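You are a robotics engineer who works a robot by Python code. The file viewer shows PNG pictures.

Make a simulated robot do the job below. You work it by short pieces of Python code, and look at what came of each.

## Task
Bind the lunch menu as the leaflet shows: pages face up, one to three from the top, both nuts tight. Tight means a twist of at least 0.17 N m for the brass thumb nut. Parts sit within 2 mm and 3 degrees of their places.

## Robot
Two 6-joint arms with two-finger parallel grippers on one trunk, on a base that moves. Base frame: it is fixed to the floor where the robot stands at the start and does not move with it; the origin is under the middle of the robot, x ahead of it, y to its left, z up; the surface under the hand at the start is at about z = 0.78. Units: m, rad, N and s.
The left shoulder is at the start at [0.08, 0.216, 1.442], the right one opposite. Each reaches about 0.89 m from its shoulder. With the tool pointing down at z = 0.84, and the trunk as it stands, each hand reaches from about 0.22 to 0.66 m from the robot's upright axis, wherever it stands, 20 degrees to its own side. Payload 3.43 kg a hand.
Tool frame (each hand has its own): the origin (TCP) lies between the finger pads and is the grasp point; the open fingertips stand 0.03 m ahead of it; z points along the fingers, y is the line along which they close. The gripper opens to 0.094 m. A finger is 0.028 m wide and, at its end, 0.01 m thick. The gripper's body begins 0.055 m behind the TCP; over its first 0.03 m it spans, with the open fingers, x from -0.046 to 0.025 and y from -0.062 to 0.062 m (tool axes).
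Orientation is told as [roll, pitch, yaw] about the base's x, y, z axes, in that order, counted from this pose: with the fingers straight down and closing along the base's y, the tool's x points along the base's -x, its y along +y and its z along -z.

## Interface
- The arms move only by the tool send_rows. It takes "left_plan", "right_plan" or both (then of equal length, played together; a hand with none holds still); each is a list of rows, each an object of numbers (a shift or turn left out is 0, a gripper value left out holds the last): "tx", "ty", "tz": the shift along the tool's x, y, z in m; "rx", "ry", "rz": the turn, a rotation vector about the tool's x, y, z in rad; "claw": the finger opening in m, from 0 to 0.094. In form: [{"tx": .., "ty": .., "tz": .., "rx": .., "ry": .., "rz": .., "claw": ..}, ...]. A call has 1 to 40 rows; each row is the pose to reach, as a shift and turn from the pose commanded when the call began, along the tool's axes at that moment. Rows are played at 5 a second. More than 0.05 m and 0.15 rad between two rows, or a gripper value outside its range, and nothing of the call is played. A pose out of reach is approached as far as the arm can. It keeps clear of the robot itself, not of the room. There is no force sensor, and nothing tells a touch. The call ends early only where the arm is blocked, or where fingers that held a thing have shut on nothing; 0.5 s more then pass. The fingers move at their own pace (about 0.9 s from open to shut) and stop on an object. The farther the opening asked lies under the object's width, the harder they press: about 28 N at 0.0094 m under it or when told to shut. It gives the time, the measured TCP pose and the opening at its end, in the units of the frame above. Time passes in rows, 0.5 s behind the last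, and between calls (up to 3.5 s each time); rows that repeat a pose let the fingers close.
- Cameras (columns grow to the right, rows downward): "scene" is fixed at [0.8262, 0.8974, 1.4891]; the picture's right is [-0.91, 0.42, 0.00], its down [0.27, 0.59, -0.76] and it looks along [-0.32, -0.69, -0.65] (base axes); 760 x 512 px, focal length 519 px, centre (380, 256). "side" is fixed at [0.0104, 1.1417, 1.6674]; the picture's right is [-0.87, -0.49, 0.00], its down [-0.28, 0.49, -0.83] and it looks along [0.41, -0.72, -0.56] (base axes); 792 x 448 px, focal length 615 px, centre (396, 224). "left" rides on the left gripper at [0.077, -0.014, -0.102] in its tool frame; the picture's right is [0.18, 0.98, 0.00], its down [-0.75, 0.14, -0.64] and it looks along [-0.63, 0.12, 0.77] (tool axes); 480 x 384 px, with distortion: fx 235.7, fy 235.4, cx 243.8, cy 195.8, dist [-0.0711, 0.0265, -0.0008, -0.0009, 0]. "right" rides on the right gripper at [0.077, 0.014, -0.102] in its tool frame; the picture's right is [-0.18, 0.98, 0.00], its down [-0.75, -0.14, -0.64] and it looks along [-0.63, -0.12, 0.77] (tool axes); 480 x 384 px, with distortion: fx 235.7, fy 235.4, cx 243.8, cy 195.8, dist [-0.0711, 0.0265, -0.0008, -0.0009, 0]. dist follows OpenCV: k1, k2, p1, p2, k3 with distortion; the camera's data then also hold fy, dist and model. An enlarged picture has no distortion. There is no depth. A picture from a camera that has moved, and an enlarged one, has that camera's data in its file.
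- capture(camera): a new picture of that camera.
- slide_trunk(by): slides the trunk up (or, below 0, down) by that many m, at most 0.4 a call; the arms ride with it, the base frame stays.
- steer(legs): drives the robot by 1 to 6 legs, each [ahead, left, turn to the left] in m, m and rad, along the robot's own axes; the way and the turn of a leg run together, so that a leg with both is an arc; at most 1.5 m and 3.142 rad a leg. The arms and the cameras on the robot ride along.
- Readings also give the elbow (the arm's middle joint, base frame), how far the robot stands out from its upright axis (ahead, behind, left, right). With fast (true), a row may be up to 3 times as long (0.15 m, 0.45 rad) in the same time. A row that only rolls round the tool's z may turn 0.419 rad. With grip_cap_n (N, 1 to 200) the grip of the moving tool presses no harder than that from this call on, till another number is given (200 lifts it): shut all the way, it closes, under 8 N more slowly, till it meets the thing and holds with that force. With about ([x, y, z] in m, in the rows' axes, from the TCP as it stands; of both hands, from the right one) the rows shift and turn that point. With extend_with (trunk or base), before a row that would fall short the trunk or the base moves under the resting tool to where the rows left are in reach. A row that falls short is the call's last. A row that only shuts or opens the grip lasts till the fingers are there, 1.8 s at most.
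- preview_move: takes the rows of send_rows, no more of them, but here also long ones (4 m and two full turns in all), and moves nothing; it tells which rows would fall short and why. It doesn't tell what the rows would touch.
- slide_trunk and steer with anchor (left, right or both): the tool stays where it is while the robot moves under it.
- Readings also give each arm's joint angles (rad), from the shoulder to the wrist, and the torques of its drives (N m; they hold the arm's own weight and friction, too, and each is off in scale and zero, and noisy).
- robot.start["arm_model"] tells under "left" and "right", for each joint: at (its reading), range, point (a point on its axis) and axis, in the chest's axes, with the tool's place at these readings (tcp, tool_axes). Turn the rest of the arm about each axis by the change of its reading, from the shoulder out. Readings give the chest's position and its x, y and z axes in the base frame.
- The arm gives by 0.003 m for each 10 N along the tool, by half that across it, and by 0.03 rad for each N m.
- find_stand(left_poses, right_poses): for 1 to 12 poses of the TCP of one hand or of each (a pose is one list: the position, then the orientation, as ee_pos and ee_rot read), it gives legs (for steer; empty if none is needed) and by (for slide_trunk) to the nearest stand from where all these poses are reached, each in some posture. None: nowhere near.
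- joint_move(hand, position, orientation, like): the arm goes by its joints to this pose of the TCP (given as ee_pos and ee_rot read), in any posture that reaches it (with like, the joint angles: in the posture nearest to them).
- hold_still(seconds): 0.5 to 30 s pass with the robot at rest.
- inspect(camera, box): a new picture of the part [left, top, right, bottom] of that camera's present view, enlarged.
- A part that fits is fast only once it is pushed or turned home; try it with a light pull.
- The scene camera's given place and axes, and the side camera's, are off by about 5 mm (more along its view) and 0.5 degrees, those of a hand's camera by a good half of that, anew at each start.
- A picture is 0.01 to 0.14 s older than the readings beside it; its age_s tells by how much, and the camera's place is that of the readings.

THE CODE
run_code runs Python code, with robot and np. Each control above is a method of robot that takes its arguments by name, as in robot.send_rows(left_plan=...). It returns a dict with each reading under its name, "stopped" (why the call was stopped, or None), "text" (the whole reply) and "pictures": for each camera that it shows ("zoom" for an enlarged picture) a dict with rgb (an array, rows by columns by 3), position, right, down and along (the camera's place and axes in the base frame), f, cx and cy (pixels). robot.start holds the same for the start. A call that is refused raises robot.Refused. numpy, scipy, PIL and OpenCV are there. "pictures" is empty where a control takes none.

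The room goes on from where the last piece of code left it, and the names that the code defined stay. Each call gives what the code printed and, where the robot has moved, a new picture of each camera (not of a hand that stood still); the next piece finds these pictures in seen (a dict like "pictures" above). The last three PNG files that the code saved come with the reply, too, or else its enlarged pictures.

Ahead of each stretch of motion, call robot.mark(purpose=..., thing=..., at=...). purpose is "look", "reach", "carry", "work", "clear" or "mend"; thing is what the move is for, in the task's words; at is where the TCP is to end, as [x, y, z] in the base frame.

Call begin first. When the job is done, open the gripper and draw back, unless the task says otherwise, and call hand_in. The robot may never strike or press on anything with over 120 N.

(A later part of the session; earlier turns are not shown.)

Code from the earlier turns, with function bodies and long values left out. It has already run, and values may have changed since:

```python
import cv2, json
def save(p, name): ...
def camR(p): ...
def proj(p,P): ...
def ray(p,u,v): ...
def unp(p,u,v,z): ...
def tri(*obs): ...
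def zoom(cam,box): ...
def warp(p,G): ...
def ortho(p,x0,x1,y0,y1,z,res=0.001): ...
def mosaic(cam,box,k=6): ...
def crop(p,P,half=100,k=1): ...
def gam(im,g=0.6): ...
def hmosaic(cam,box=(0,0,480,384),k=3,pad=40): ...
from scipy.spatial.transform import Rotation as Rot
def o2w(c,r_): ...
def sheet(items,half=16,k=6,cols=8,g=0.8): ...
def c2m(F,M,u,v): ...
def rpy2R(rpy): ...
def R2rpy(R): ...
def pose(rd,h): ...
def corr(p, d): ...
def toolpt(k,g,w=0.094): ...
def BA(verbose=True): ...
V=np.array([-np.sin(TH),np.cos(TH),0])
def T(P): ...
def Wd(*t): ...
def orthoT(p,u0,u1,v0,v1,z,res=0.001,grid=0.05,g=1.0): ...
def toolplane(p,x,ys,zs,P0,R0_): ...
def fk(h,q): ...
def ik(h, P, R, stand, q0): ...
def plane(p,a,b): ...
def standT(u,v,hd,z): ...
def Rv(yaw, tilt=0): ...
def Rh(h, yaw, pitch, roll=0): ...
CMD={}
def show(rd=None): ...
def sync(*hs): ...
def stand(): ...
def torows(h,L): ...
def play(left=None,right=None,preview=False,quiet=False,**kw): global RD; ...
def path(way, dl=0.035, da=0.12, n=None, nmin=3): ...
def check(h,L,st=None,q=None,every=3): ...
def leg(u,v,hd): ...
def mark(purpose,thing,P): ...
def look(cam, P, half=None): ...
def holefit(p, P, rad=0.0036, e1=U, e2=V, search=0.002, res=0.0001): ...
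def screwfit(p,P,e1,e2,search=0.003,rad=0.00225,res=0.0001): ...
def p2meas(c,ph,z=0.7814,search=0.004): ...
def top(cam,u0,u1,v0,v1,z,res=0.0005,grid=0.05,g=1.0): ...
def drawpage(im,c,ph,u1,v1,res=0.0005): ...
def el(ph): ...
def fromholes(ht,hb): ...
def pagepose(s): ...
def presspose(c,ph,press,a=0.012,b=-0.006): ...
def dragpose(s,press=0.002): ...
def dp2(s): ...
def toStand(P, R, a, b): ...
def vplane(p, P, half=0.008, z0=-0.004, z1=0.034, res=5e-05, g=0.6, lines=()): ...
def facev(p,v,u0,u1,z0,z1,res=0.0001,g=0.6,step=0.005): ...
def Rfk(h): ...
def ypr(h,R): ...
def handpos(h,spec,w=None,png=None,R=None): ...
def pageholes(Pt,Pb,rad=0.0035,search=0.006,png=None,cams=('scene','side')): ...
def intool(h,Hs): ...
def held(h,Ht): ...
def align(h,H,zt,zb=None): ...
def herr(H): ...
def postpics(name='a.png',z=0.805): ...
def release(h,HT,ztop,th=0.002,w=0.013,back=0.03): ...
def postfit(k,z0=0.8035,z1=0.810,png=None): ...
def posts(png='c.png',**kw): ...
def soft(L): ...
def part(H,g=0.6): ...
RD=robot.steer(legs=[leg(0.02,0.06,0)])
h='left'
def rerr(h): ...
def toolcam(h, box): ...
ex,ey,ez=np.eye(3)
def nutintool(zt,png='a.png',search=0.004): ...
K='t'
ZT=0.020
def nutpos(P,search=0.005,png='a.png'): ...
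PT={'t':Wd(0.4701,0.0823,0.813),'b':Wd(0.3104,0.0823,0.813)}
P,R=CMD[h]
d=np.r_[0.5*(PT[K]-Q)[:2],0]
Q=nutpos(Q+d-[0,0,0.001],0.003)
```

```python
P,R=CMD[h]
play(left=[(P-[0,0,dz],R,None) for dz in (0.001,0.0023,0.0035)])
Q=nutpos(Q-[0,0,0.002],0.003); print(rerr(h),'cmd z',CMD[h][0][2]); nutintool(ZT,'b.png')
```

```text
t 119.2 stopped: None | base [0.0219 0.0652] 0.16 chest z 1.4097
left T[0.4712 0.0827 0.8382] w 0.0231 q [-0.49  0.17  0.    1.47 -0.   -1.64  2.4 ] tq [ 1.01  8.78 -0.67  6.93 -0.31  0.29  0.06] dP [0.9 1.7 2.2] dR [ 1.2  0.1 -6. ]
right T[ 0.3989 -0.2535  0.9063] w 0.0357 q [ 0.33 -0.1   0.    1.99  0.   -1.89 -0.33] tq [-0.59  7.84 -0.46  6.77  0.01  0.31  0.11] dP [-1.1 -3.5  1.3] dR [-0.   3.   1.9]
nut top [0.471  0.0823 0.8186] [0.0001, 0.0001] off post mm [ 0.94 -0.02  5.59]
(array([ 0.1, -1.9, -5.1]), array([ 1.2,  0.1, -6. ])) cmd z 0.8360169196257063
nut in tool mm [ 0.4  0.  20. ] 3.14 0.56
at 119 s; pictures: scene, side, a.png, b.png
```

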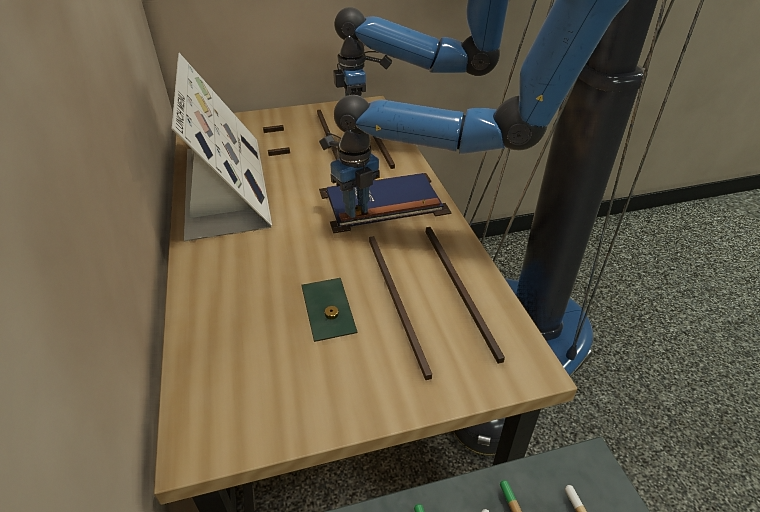

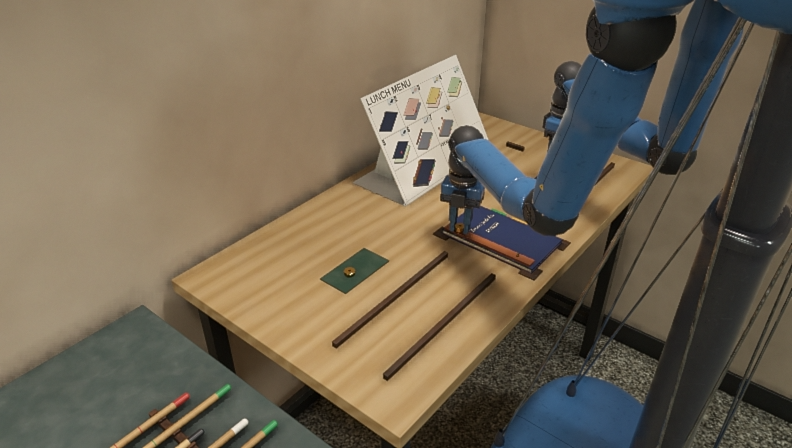

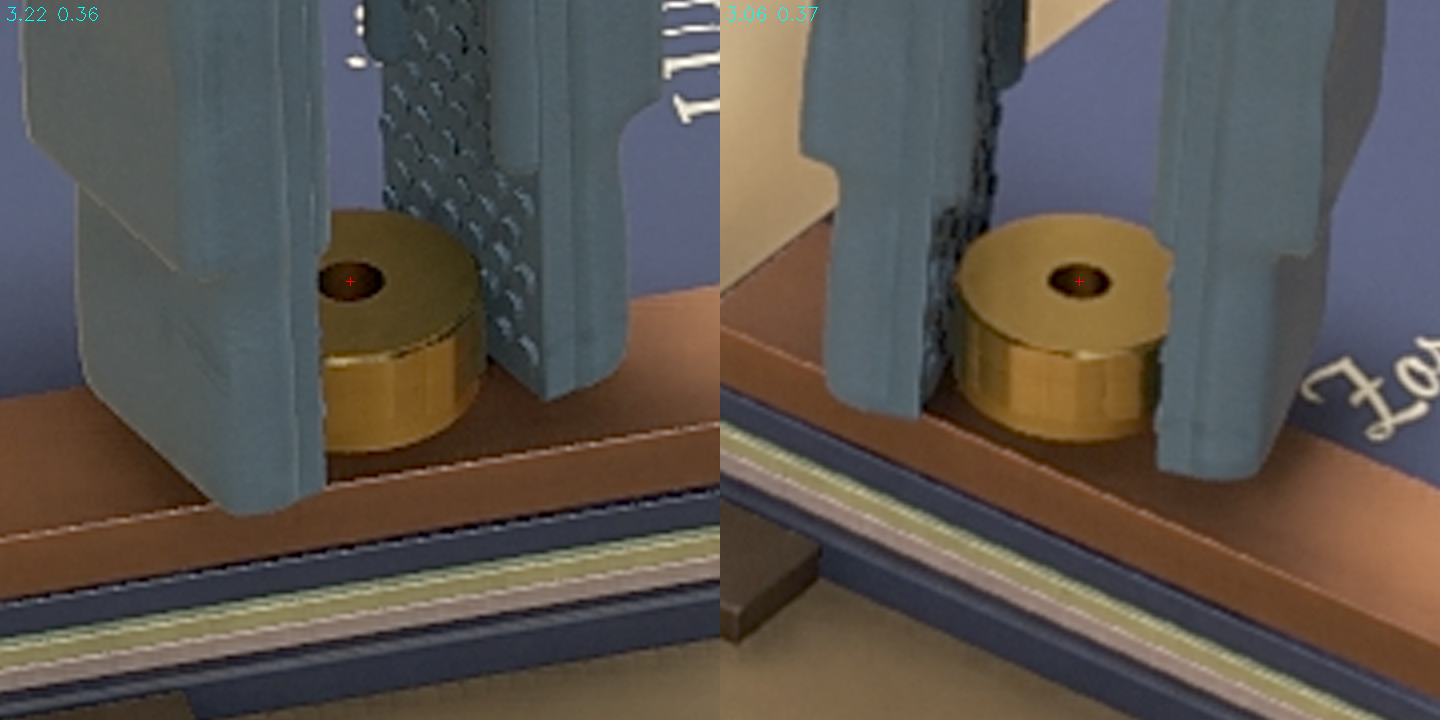

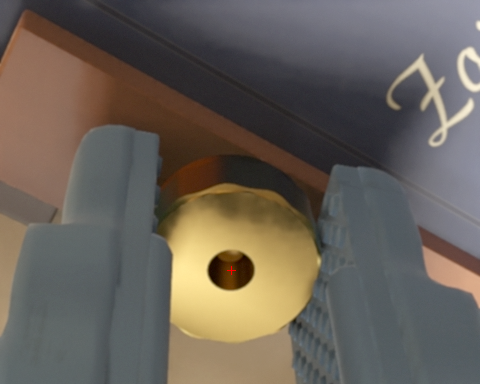

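```python
def roll(deg,step=0.38,claw=None,quiet=False,**kw):
    # + is clockwise seen from above
    global RD
    a=np.radians(deg); n=int(np.ceil(abs(a)/step))
    if n>=4: n+=1; inc=np.r_[0.5,np.ones(n-2),0.5]
    else: inc=np.ones(n)
    rows=[{'rz':float(x)} for x in a*np.cumsum(inc)/inc.sum()]
    RD=robot.send_rows(left_plan=rows,**kw); P,R=CMD['left']; CMD['left']=(P,R@Rot.from_rotvec([0,0,a]).as_matrix())
    if RD['stopped']: print(RD['text']); raise RuntimeError('stopped')
    if not quiet: show()
mark('work','brass thumb nut',np.r_[PT[K][:2],0.8346])
roll(180,0.33)
Q=nutpos(Q-[0,0,0.0005],0.003); print(rerr(h),'cmd z',CMD[h][0][2]); nutintool(ZT,'b.png')
```

```text
t 121.8 stopped: None | base [0.0218 0.0652] 0.16 chest z 1.4095
left T[0.4703 0.0809 0.8374] w 0.0231 q [-0.49  0.17  0.    1.47  0.   -1.63 -0.73] tq [ 0.42  8.09 -0.15  6.89 -1.05 -0.36  0.03] dP [ 0.  -0.1  1.4] dR [-3.5 -4.8 -1.4]
right T[ 0.3989 -0.2538  0.9062] w 0.0357 q [ 0.33 -0.1   0.    2.    0.   -1.89 -0.33] tq [-0.38  7.65 -0.25  6.93  0.01  0.23 -0.03] dP [-1.1 -3.8  1.2] dR [2.  3.  1.9]
nut top [0.4711 0.0822 0.818 ] [0.0, 0.0] off post mm [ 0.97 -0.09  5.03]
(array([-4.2, -6.3, -0.7]), array([-3.5, -4.8, -1.4])) cmd z 0.8360169196257063
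nut in tool mm [ 0.1   0.04 20.  ] 3.26 0.3
at 122 s; pictures: scene, left, side, a.png, b.png
```

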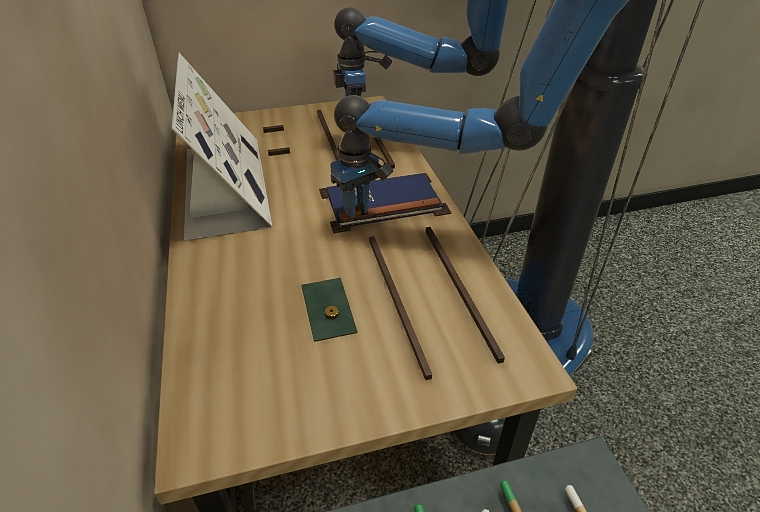

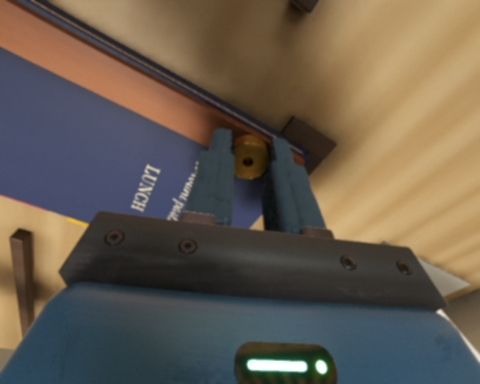

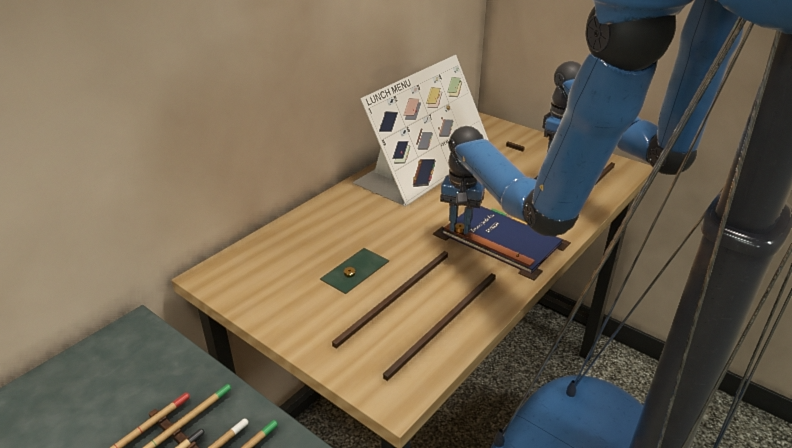

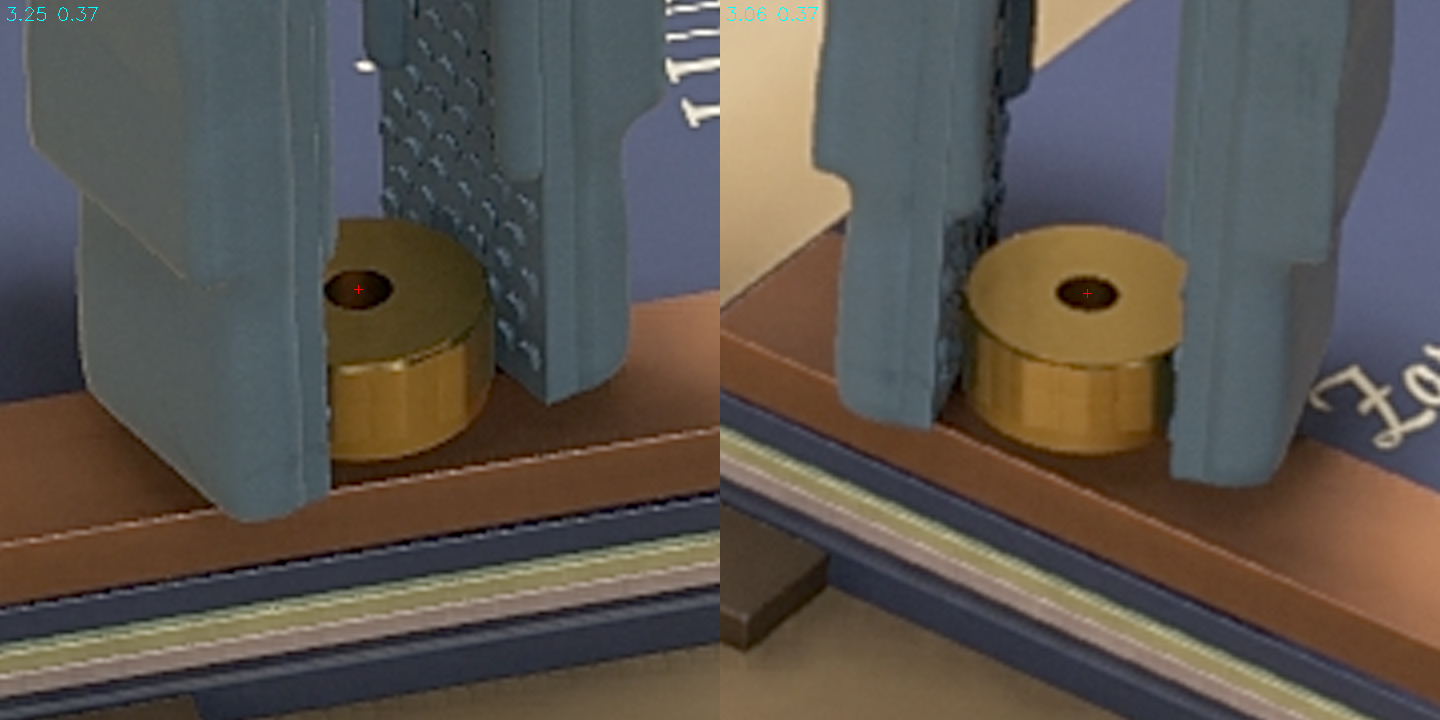

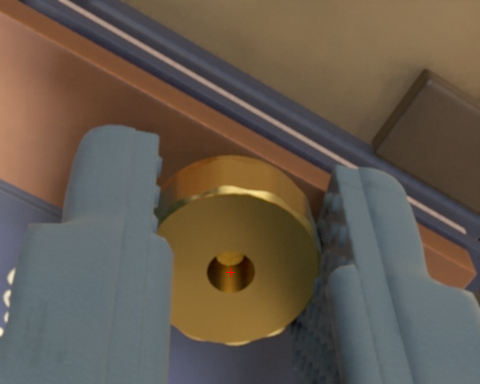

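```python
def regrip(back,dP,wopen=0.034):
    global RD
    P,R=CMD['left']
    play(left=[(P,R,wopen)],quiet=True)
    roll(-back,0.41,quiet=True)
    P,R=CMD['left']
    play(left=[(P+dP,R,None),(P+dP,R,0.0)])
def nutside(z,name='a.png'):
    P=np.r_[PT[K][:2],z]; p=look('side',P); Q,uv,rr,s_=holefit(p,P,0.0032,search=0.003)
    o,d=ray(p,*uv); Q2=o+d*((PT[K]-o)@V)/(d@V); print('nut top by side cam',T(Q2),round(rr*1000,2),round(s_,2))
    save(np.hstack([gam(crop(q,P-[0,0,0.008],90,4)['rgb'],0.65) for q in (look('scene',P),p)]),name); return Q2
roll(120,0.38); TURN=300
regrip(330,Wd(0.0004,-0.0003,0.0006))
nutside(0.8177); nutintool(ZT,'b.png'); print(T(postfit('b',0.8055,0.8105)[0]))
```

```text
t 123.7 stopped: None | base [0.0219 0.0652] 0.16 chest z 1.4096
left T[0.4708 0.0829 0.8374] w 0.0231 q [-0.49  0.17  0.    1.46  0.   -1.63 -2.84] tq [ 0.61  9.2  -0.55  7.29 -0.62  0.11  0.03] dP [0.5 1.9 1.4] dR [ -3.6   2.3 -13.2]
right T[ 0.3991 -0.2535  0.9062] w 0.0357 q [ 0.33 -0.1   0.    2.    0.   -1.89 -0.33] tq [-0.41  8.18 -0.84  6.94  0.02  0.18  0.  ] dP [-0.9 -3.5  1.2] dR [-0.   3.   1.9]
t 130.1 stopped: None | base [0.0219 0.0652] 0.16 chest z 1.4102
left T[0.4712 0.0818 0.8353] w 0.0222 q [-0.49  0.17  0.    1.46 -0.   -1.63  2.94] tq [ 0.1  10.97 -0.7   8.26 -0.08  0.18  0.12] dP [ 0.5  1.1 -1.3] dR [-0.7  1.5 -0.6]
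right T[ 0.4001 -0.2532  0.9059] w 0.0357 q [ 0.33 -0.1   0.    2.    0.   -1.89 -0.33] tq [-0.41  8.29 -0.9   7.5  -0.05  0.06  0.09] dP [ 0.1 -3.2  0.9] dR [-0.   3.   1.9]
nut top by side cam [0.4711 0.0823 0.8178] 3.05 0.38
nut in tool mm [-0.91  0.21 20.  ] 3.28 0.25
[0.3115 0.0822 0.813 ]
at 130 s; pictures: scene, left, side, a.png, b.png
```

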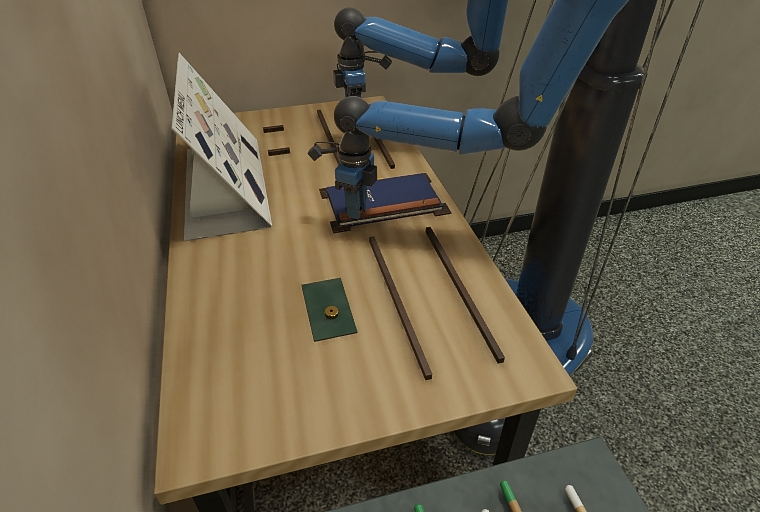

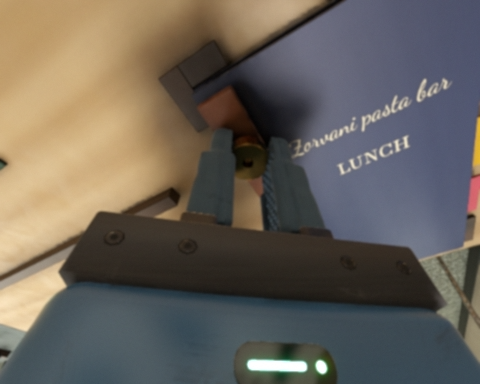

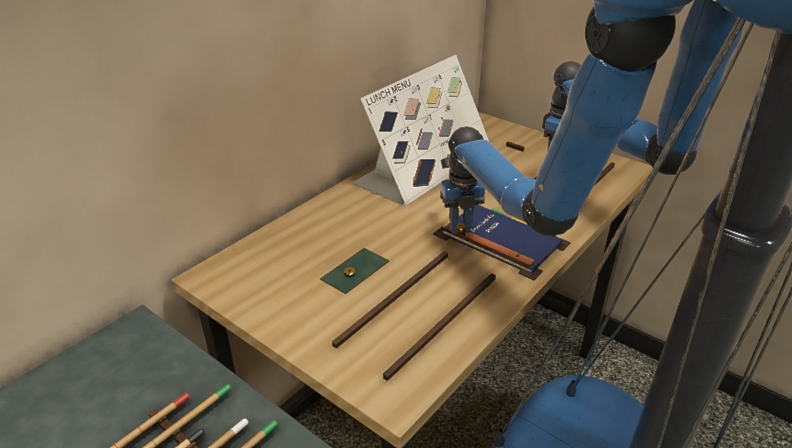

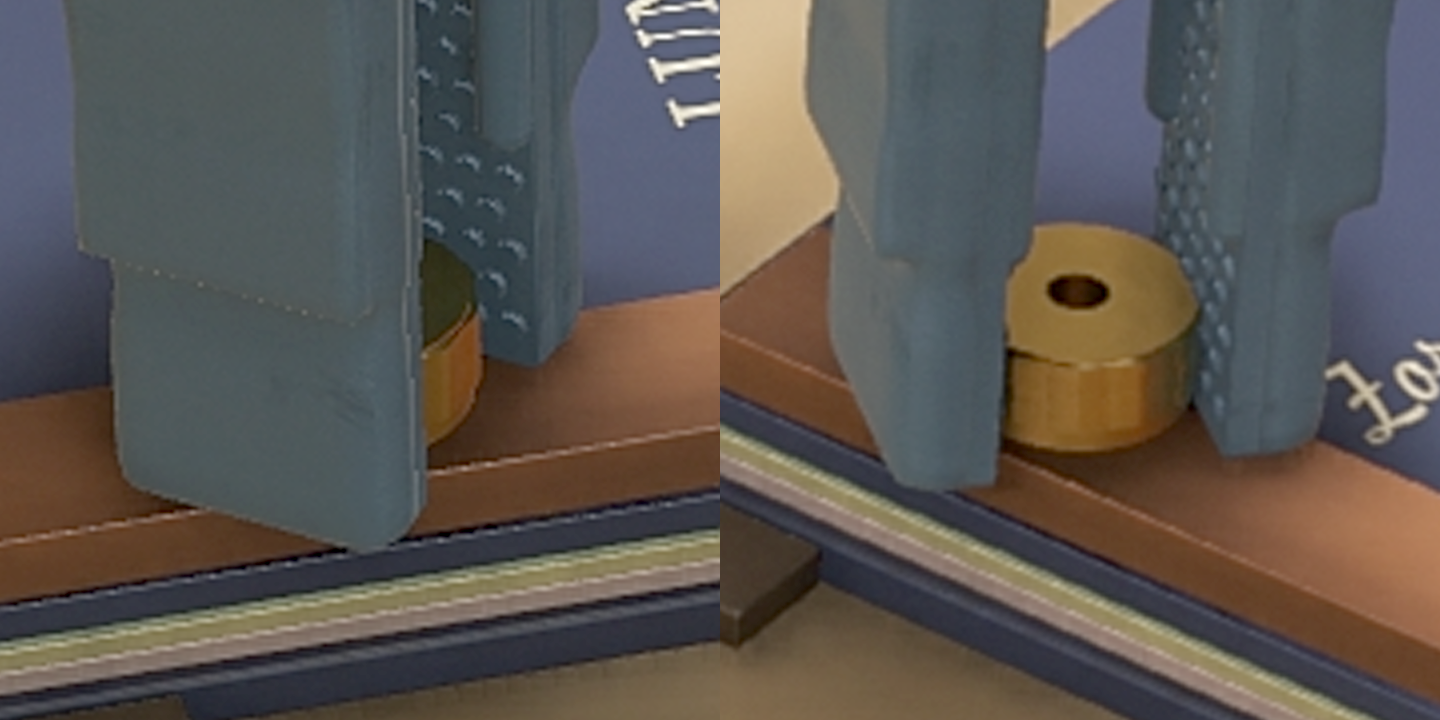

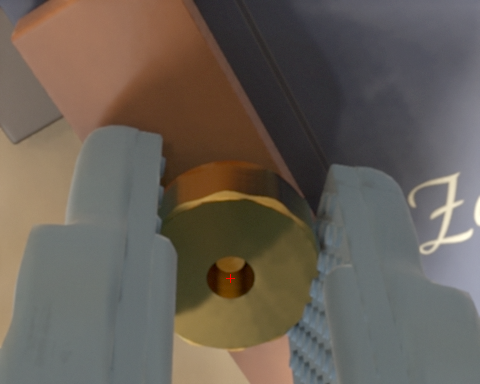

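```python
def screw(deg,step=0.40,pitch=0.001,quiet=False):
    global RD
    a=np.radians(deg); n=int(np.ceil(abs(a)/step))
    if n>=4: n+=1; inc=np.r_[0.5,np.ones(n-2),0.5]
    else: inc=np.ones(n)
    f=np.cumsum(inc)/inc.sum(); dz=pitch*deg/360
    try: RD=robot.send_rows(left_plan=[{'rz':float(a*x),'tz':float(dz*x)} for x in f])
    except robot.Refused as e:
        print('refused',e); RD=robot.send_rows(left_plan=[{'rz':float(np.sign(a)*0.05),'tz':float(dz)}]+[{'rz':float(a*x),'tz':float(dz)} for x in f])
    P,R=CMD['left']; CMD['left']=(P+R[:,2]*dz,R@Rot.from_rotvec([0,0,a]).as_matrix())
    if RD['stopped']: print(RD['text']); raise RuntimeError('stopped')
    if not quiet: print('J7',RD['left_joint angles'][6],'tq',RD['left_joint torques'],'w',RD['left_gripper_width'],rerr('left')[0],'cmd z',CMD['left'][0][2].round(4))
screw(330); TURN+=330
regrip(330,Wd(0,0,0.0004)); nutside(0.8169); nutintool(0.019,None)
screw(330); TURN+=330
regrip(330,Wd(0,0,0.0004)); nutside(0.816); nutintool(0.0195,'b.png')
```

```text
J7 -2.827 tq [-0.46, 11.2, -0.52, 8.07, -0.15, 0.35, 0.01] w 0.0215 [-3.5  0.3 -2.1] cmd z 0.8357
t 139.5 stopped: None | base [0.0219 0.0652] 0.16 chest z 1.4086
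left T[0.471  0.082  0.8361] w 0.0231 q [-0.49  0.17  0.    1.46  0.   -1.63  2.93] tq [ 0.73 10.32 -0.56  8.7  -0.41  0.12  0.06] dP [ 0.4  1.2 -0. ] dR [-1.2 -0.6 -2.6]
right T[ 0.3994 -0.2531  0.9069] w 0.0357 q [ 0.33 -0.1   0.    2.    0.   -1.89 -0.33] tq [-0.73  8.12 -0.36  6.9  -0.03  0.12  0.02] dP [-0.6 -3.1  1.9] dR [-0.   3.   1.9]
nut top by side cam [0.471  0.0823 0.8169] 3.07 0.36
nut in tool mm [-0.32  0.05 19.  ] 3.24 0.26
J7 -2.826 tq [0.1, 11.55, -0.78, 7.85, -0.14, 0.2, 0.02] w 0.0218 [-4.6 -1.5 -1. ] cmd z 0.8352
t 148.8 stopped: None | base [0.0219 0.0653] 0.16 chest z 1.4087
left T[0.4708 0.0812 0.8351] w 0.0231 q [-0.49  0.17  0.    1.46 -0.   -1.63  2.94] tq [-0.63 10.11 -0.51  8.61  0.01 -0.02  0.1 ] dP [ 0.2  0.5 -0.5] dR [ 0.8  0.2 -1.6]
right T[ 0.3995 -0.2528  0.907 ] w 0.0357 q [ 0.33 -0.1   0.    2.    0.   -1.89 -0.33] tq [-0.82  7.9  -0.58  7.02  0.05  0.09  0.05] dP [-0.5 -2.8  2. ] dR [-0.   3.   1.9]
nut top by side cam [0.4711 0.0823 0.8172] 3.05 0.36
nut in tool mm [ 2.09 -0.04 19.5 ] 3.3 0.24
at 149 s; pictures: scene, side, a.png, b.png
```

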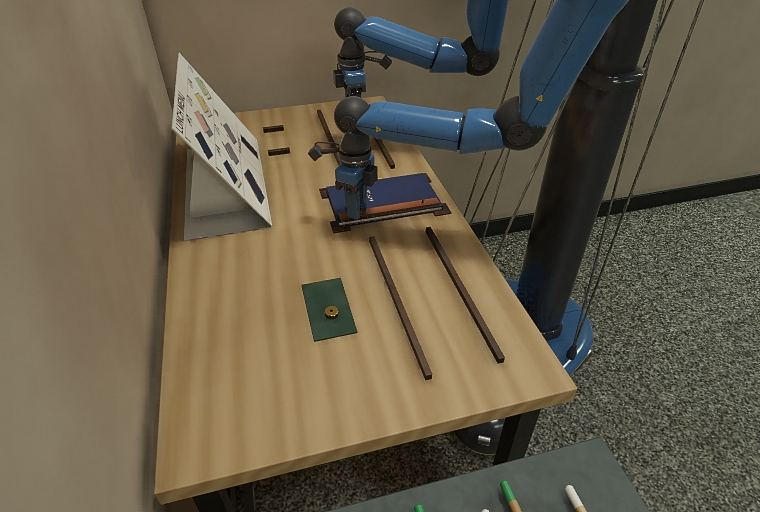

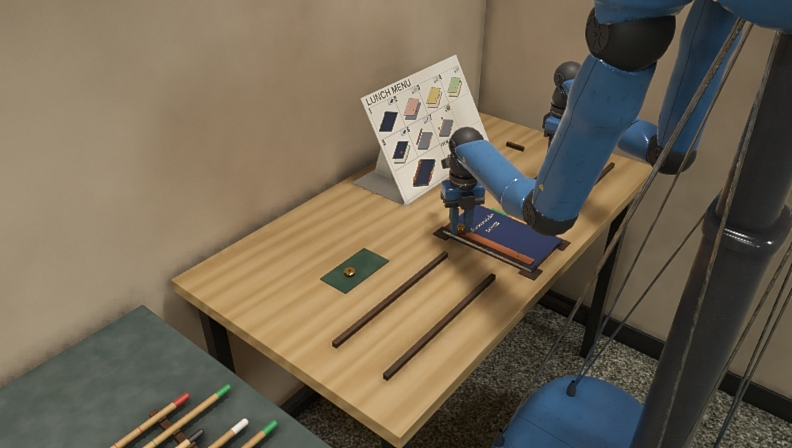

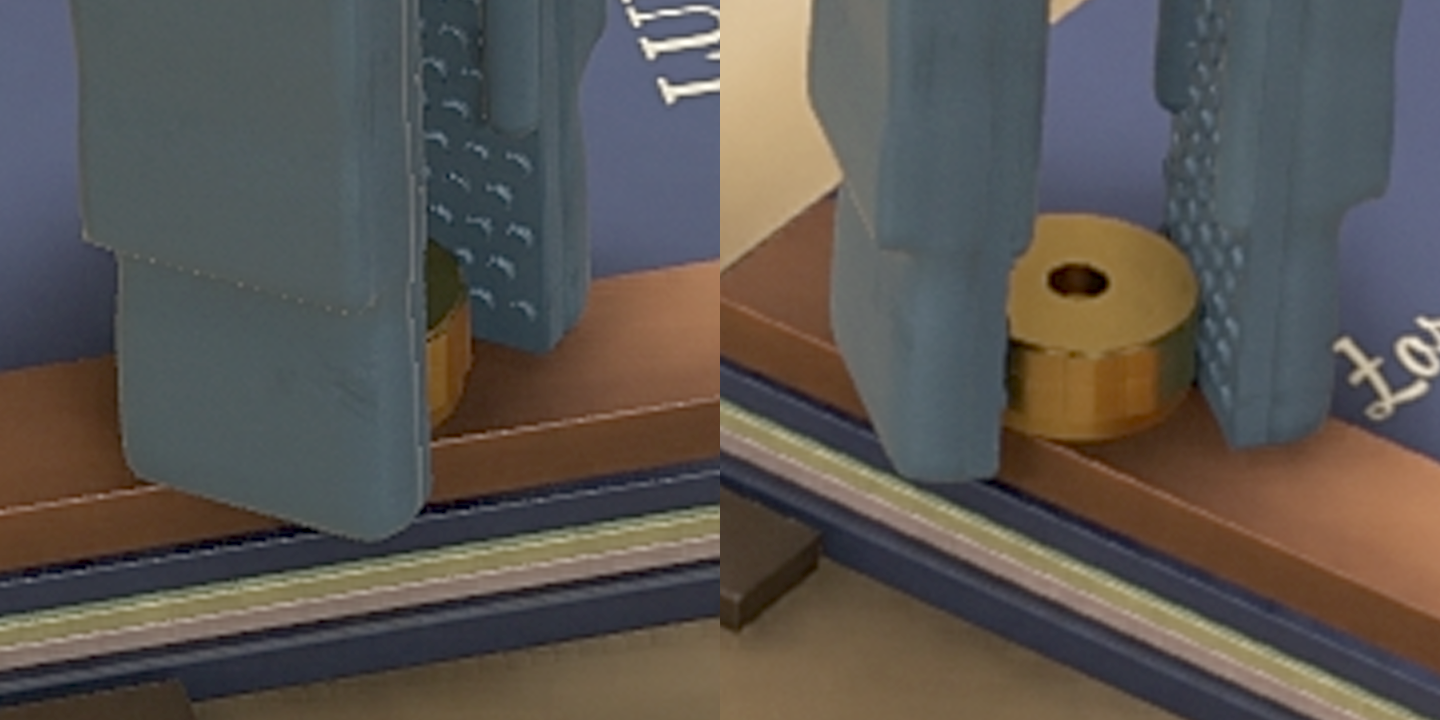

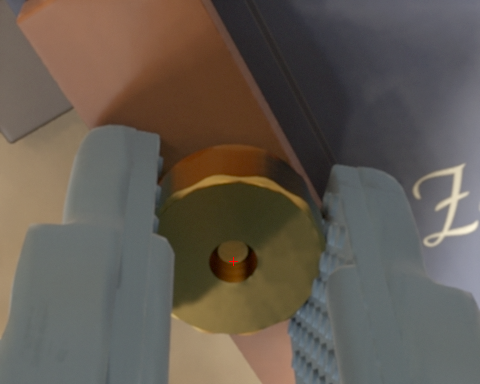

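```python
print(T(postfit('b',0.8055,0.8105)[0]))
ims=[]
for cam in ('scene','side'):
    ims.append(np.hstack([orthoT(look(cam,Wd(u,0.085,0.79)),u-0.03,u+0.03,0.055,0.115,z,0.0002,0.01,0.6)[:300,:300] for u,z in ((0.505,0.803),(0.505,0.7854),(0.28,0.803),(0.28,0.7854))]))
save(cv2.resize(np.vstack(ims),None,fx=1.3,fy=1.3),'a.png')
Pm=handpos('left',{'scene':['um','up','c4','c3'],'side':['c1','c4','c2','c3']},png='b.png',R=CMD[h][1]); print(T(CMD[h][0]))
```

```text
[0.3123 0.081  0.813 ]
left seen - read [-0.46  1.4   0.35] ['scc4', 'scc3', 'sic1', 'sic4', 'sic3'] res [ 0.1 -0.4 -0.2 -0.  -1.5 -0.1  0.5  0.4  0.3  0.2] T [0.4704 0.0826 0.8354]
[0.4707 0.0807 0.8356]
at 149 s; pictures: a.png, b.png
```

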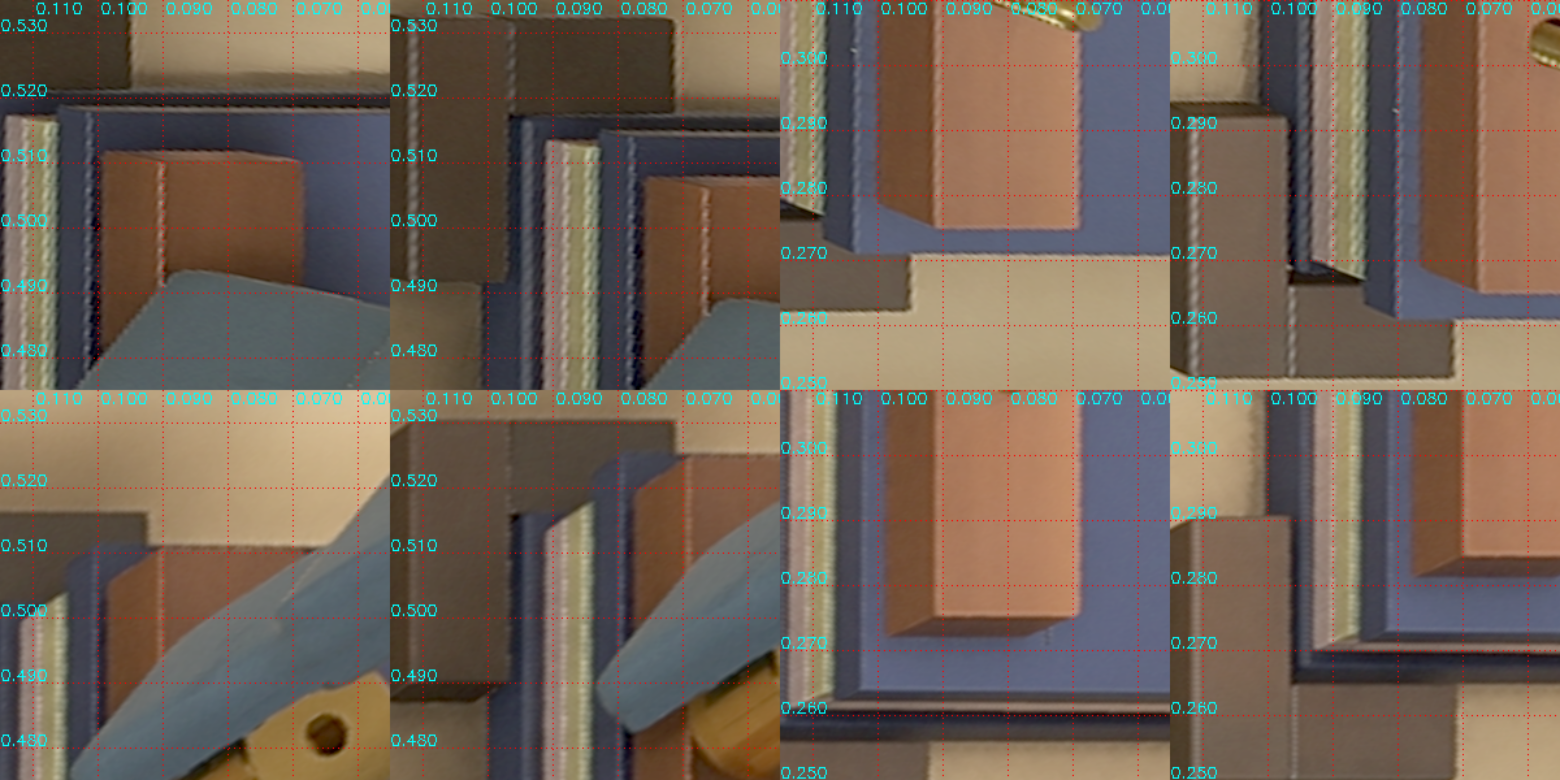

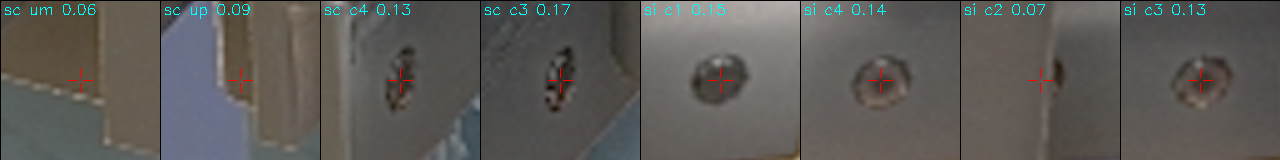

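```python
def screw(deg,step=0.40,pitch=0.001,ecc=0.0,quiet=False):
    global RD
    a=np.radians(deg); dz=pitch*deg/360
    for st in (step,0.145):
        n=int(np.ceil(abs(a)/st))
        if n>=4: n+=1; inc=np.r_[0.5,np.ones(n-2),0.5]
        else: inc=np.ones(n)
        f=np.cumsum(inc)/inc.sum()
        rows=[{'rz':float(a*x),'tz':float(dz*x),'tx':float(ecc*(1-np.cos(a*x))),'ty':float(-ecc*np.sin(a*x))} for x in f]
        try: RD=robot.send_rows(left_plan=rows); break
        except robot.Refused as e: print('refused',e)
    P,R=CMD['left']; CMD['left']=(P+R@[rows[-1]['tx'],rows[-1]['ty'],dz],R@Rot.from_rotvec([0,0,a]).as_matrix())
    if RD['stopped']: print(RD['text']); raise RuntimeError('stopped')
    if not quiet: print('J7',RD['left_joint angles'][6],'tq',RD['left_joint torques'],'w',RD['left_gripper_width'],rerr('left')[0],'cmd z',CMD['left'][0][2].round(4))
def regrip(back,Pc,wopen=0.035):
    global RD
    P,R=CMD['left']
    play(left=[(P,R,wopen),(Pc,R,None)],quiet=True)
    roll(-back,0.41,quiet=True)
    P,R=CMD['left']
    play(left=[(P,R,0.0)])
PT['t']=Wd(0.472,0.0808,0.813)
PC=Wd(0.4715,0.0793,0.8353)
screw(330,ecc=0.0017); TURN+=330
nutintool(0.0195,'c.png')
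```

```text
J7 -2.826 tq [-0.6, 9.92, -0.56, 8.47, 0.19, 0.0, -0.01] w 0.0216 [-0.1 -1.4 -3. ] cmd z 0.8347
nut in tool mm [ 1.61 -0.04 19.5 ] 3.26 0.31
at 152 s; pictures: scene, left, side, c.png
```

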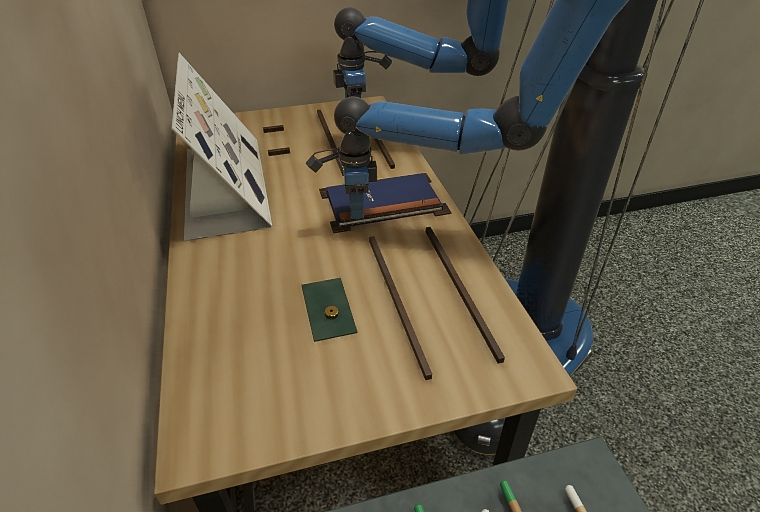

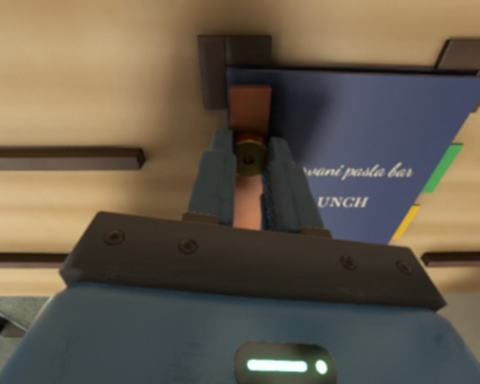

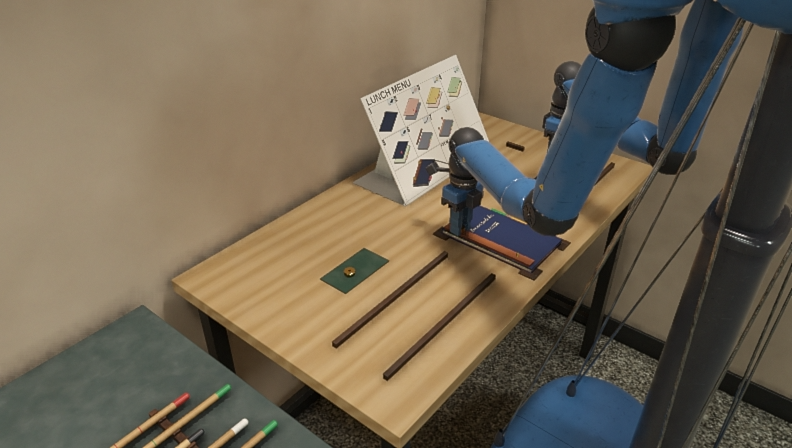

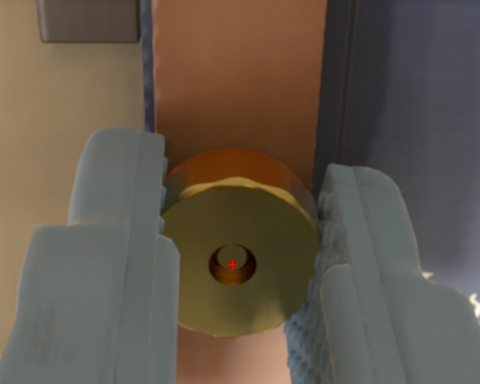

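```python
regrip(330,PC); Qt=nutintool(0.0203,None)
screw(30,ecc=float(Qt[0])*0.7); TURN+=30
Q=nutpos(Wd(0.4712,0.0812,0.815),0.003); print('turned',TURN)
```

```text
t 159.0 stopped: None | base [0.0219 0.0652] 0.16 chest z 1.4086
left T[0.4721 0.081  0.8355] w 0.0228 q [-0.49  0.18  0.    1.45 -0.   -1.62  2.93] tq [-0.51 10.8  -0.56  7.37  0.08 -0.14  0.03] dP [0.6 1.7 0.2] dR [ 1.5  1.  -4.6]
right T[ 0.3995 -0.2528  0.907 ] w 0.0357 q [ 0.33 -0.1   0.    2.    0.   -1.89 -0.33] tq [-0.87  7.88 -0.71  6.95  0.01  0.12  0.06] dP [-0.5 -2.8  2. ] dR [-0.   3.   1.9]
nut in tool mm [-2.    0.04 20.3 ] 3.3 0.26
J7 2.409 tq [0.23, 8.74, -0.8, 7.72, -0.32, -0.33, 0.05] w 0.0229 [-3.4 -3.8 -4.3] cmd z 0.8352
nut top [0.471  0.0822 0.815 ] [0.0, 0.0] off post mm [-1.04  1.38  2.  ]
turned 1320
at 160 s; pictures: scene, left, side, a.png
```

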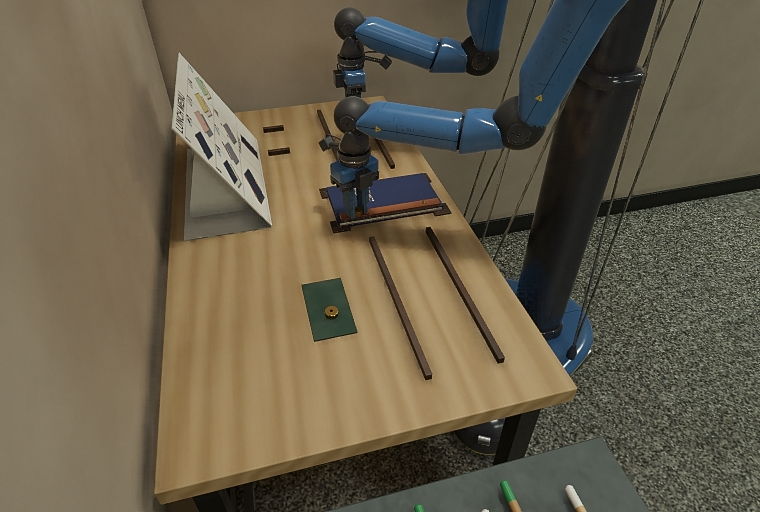

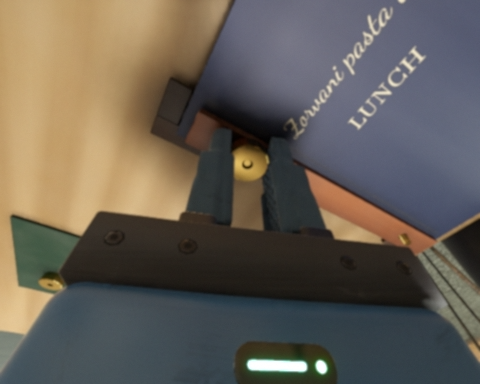

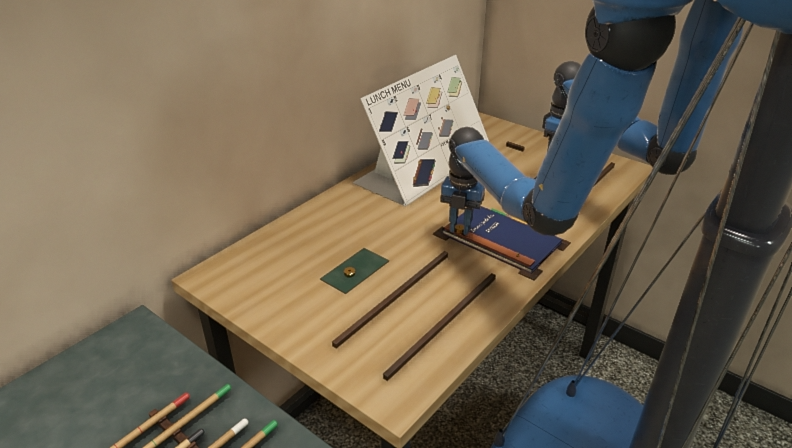

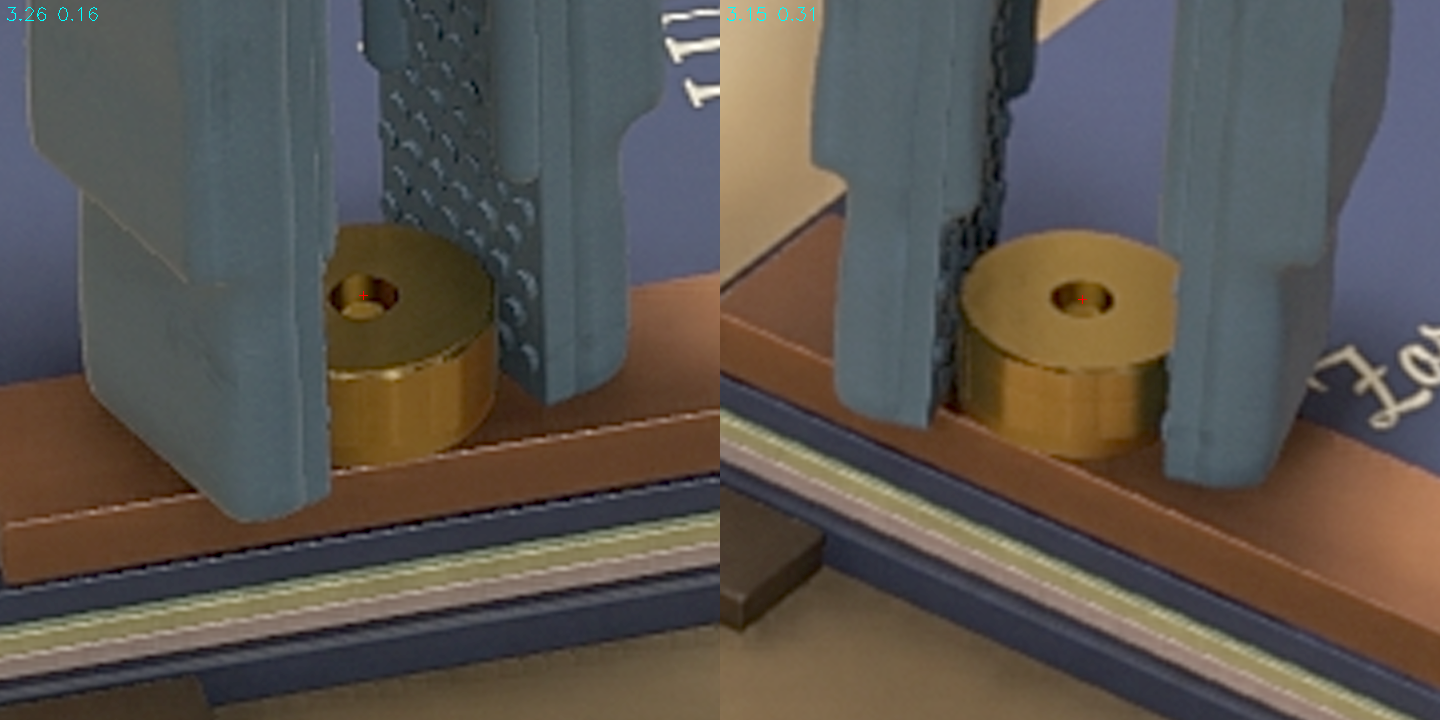

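```python
Qt=nutintool(0.0203,None); ecc=float(Qt[0])*0.8
for d_ in (75,30,20,20,20,20,20):
    screw(d_,step=0.3,ecc=ecc); TURN+=d_; print('turned',TURN)
    if abs(RD['left_joint torques'][6]-0.06)>0.16: break
nutintool(0.0203,'b.png')
```

```text
nut in tool mm [-1.82 -0.01 20.3 ] 3.21 0.5
J7 1.103 tq [-0.69, 9.37, -0.49, 8.92, 0.22, -0.38, -0.03] w 0.0216 [-3.6 -3.3 -1.3] cmd z 0.835
turned 1395
J7 0.576 tq [-0.91, 8.0, -0.15, 7.72, 0.33, -0.55, 0.0] w 0.0216 [-1.6 -5.5 -8.4] cmd z 0.8349
turned 1425
J7 0.227 tq [-0.75, 9.44, -0.54, 8.36, 0.25, -0.55, 0.12] w 0.0216 [-2.  -4.3 -6.4] cmd z 0.8349
turned 1445
J7 -0.126 tq [0.29, 9.77, -0.75, 8.81, -0.36, -0.52, 0.04] w 0.0216 [-5.6 -3.4 -6.7] cmd z 0.8348
turned 1465
J7 -0.471 tq [-0.14, 9.36, 0.01, 7.28, -0.45, -0.45, 0.0] w 0.0217 [-2.3 -5.5 -4.2] cmd z 0.8348
turned 1485
J7 -0.824 tq [-0.79, 10.5, -0.45, 7.39, 0.14, -0.06, 0.15] w 0.0231 [-3.6  0.6 -5.4] cmd z 0.8347
turned 1505
J7 -1.171 tq [-1.15, 9.84, -0.42, 8.24, 0.22, -0.08, -0.02] w 0.0233 [-1.1  1.6 -1.2] cmd z 0.8347
turned 1525
nut in tool mm [-2.58  0.03 20.3 ] 3.27 0.38
at 166 s; pictures: scene, left, side, b.png
```

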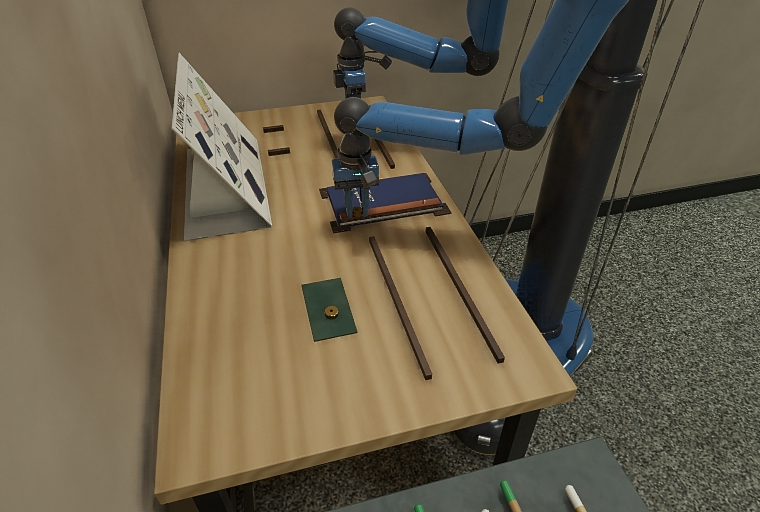

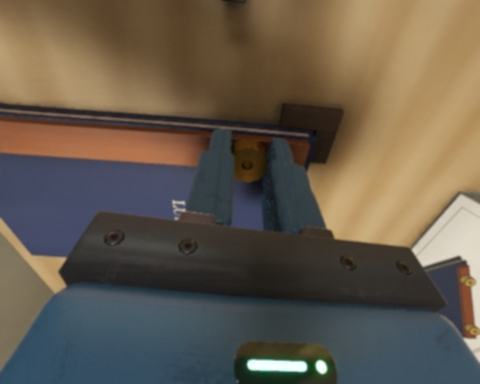

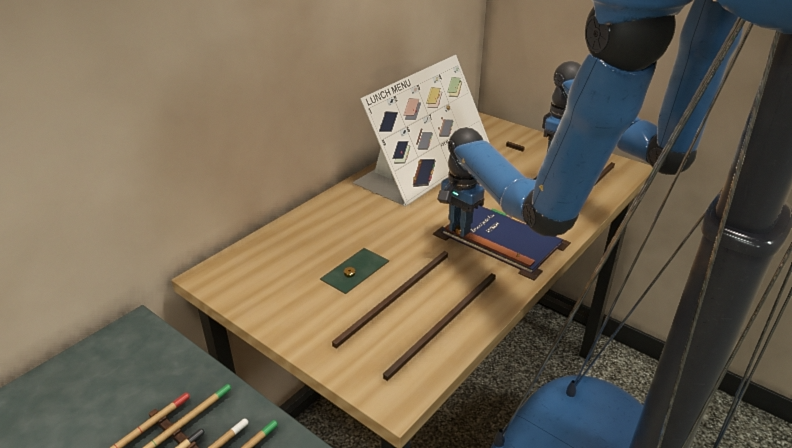

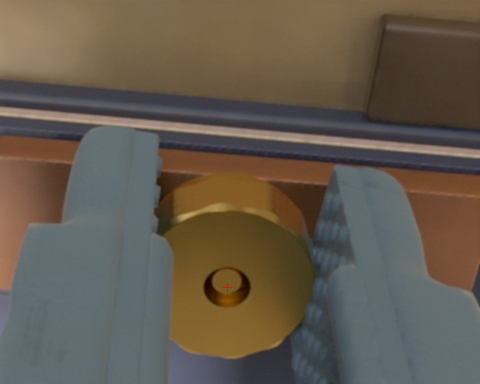

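```python
Q=nutpos(Wd(0.4712,0.0815,0.8145),0.002)
def nutview(zt,png='b.png'):
    q=toolcam('left',[208,128,288,192]); Q,uv,rr,s_=holefit(q,np.array([0,0,zt]),0.0032,ex,ey,search=0.004)
    a=np.arange(-0.016,0.016,0.00005); im=warp(q,Q-a[:,None,None]*ex+a[None,:,None]*ey)
    th=np.radians(np.arange(-50,50,0.25)); rs=np.arange(0.0105,0.0150,0.00002)
    pol=[warp(q,Q+rs[:,None,None]*(np.cos(th+o)[None,:,None]*ex+np.sin(th+o)[None,:,None]*ey)) for o in (0,np.pi)]
    side=np.vstack(pol+[np.zeros((len(a)-2*len(rs),len(th),3),np.uint8)]); out=gam(np.hstack([im,side]),0.6).copy()
    for d in range(-45,46,15): out[:2*len(rs):6,len(a)+int((d+50)*4)]=(255,0,0)
    if png: save(out,png)
    print('nut in tool',(Q*1000).round(2)); return out
V0=nutview(0.0203)
```

```text
nut top [0.4704 0.0825 0.815 ] [0.0, 0.0] off post mm [-1.61  1.67  1.96]
nut in tool [-2.6   0.02 20.3 ]
at 166 s; pictures: a.png, b.png
```

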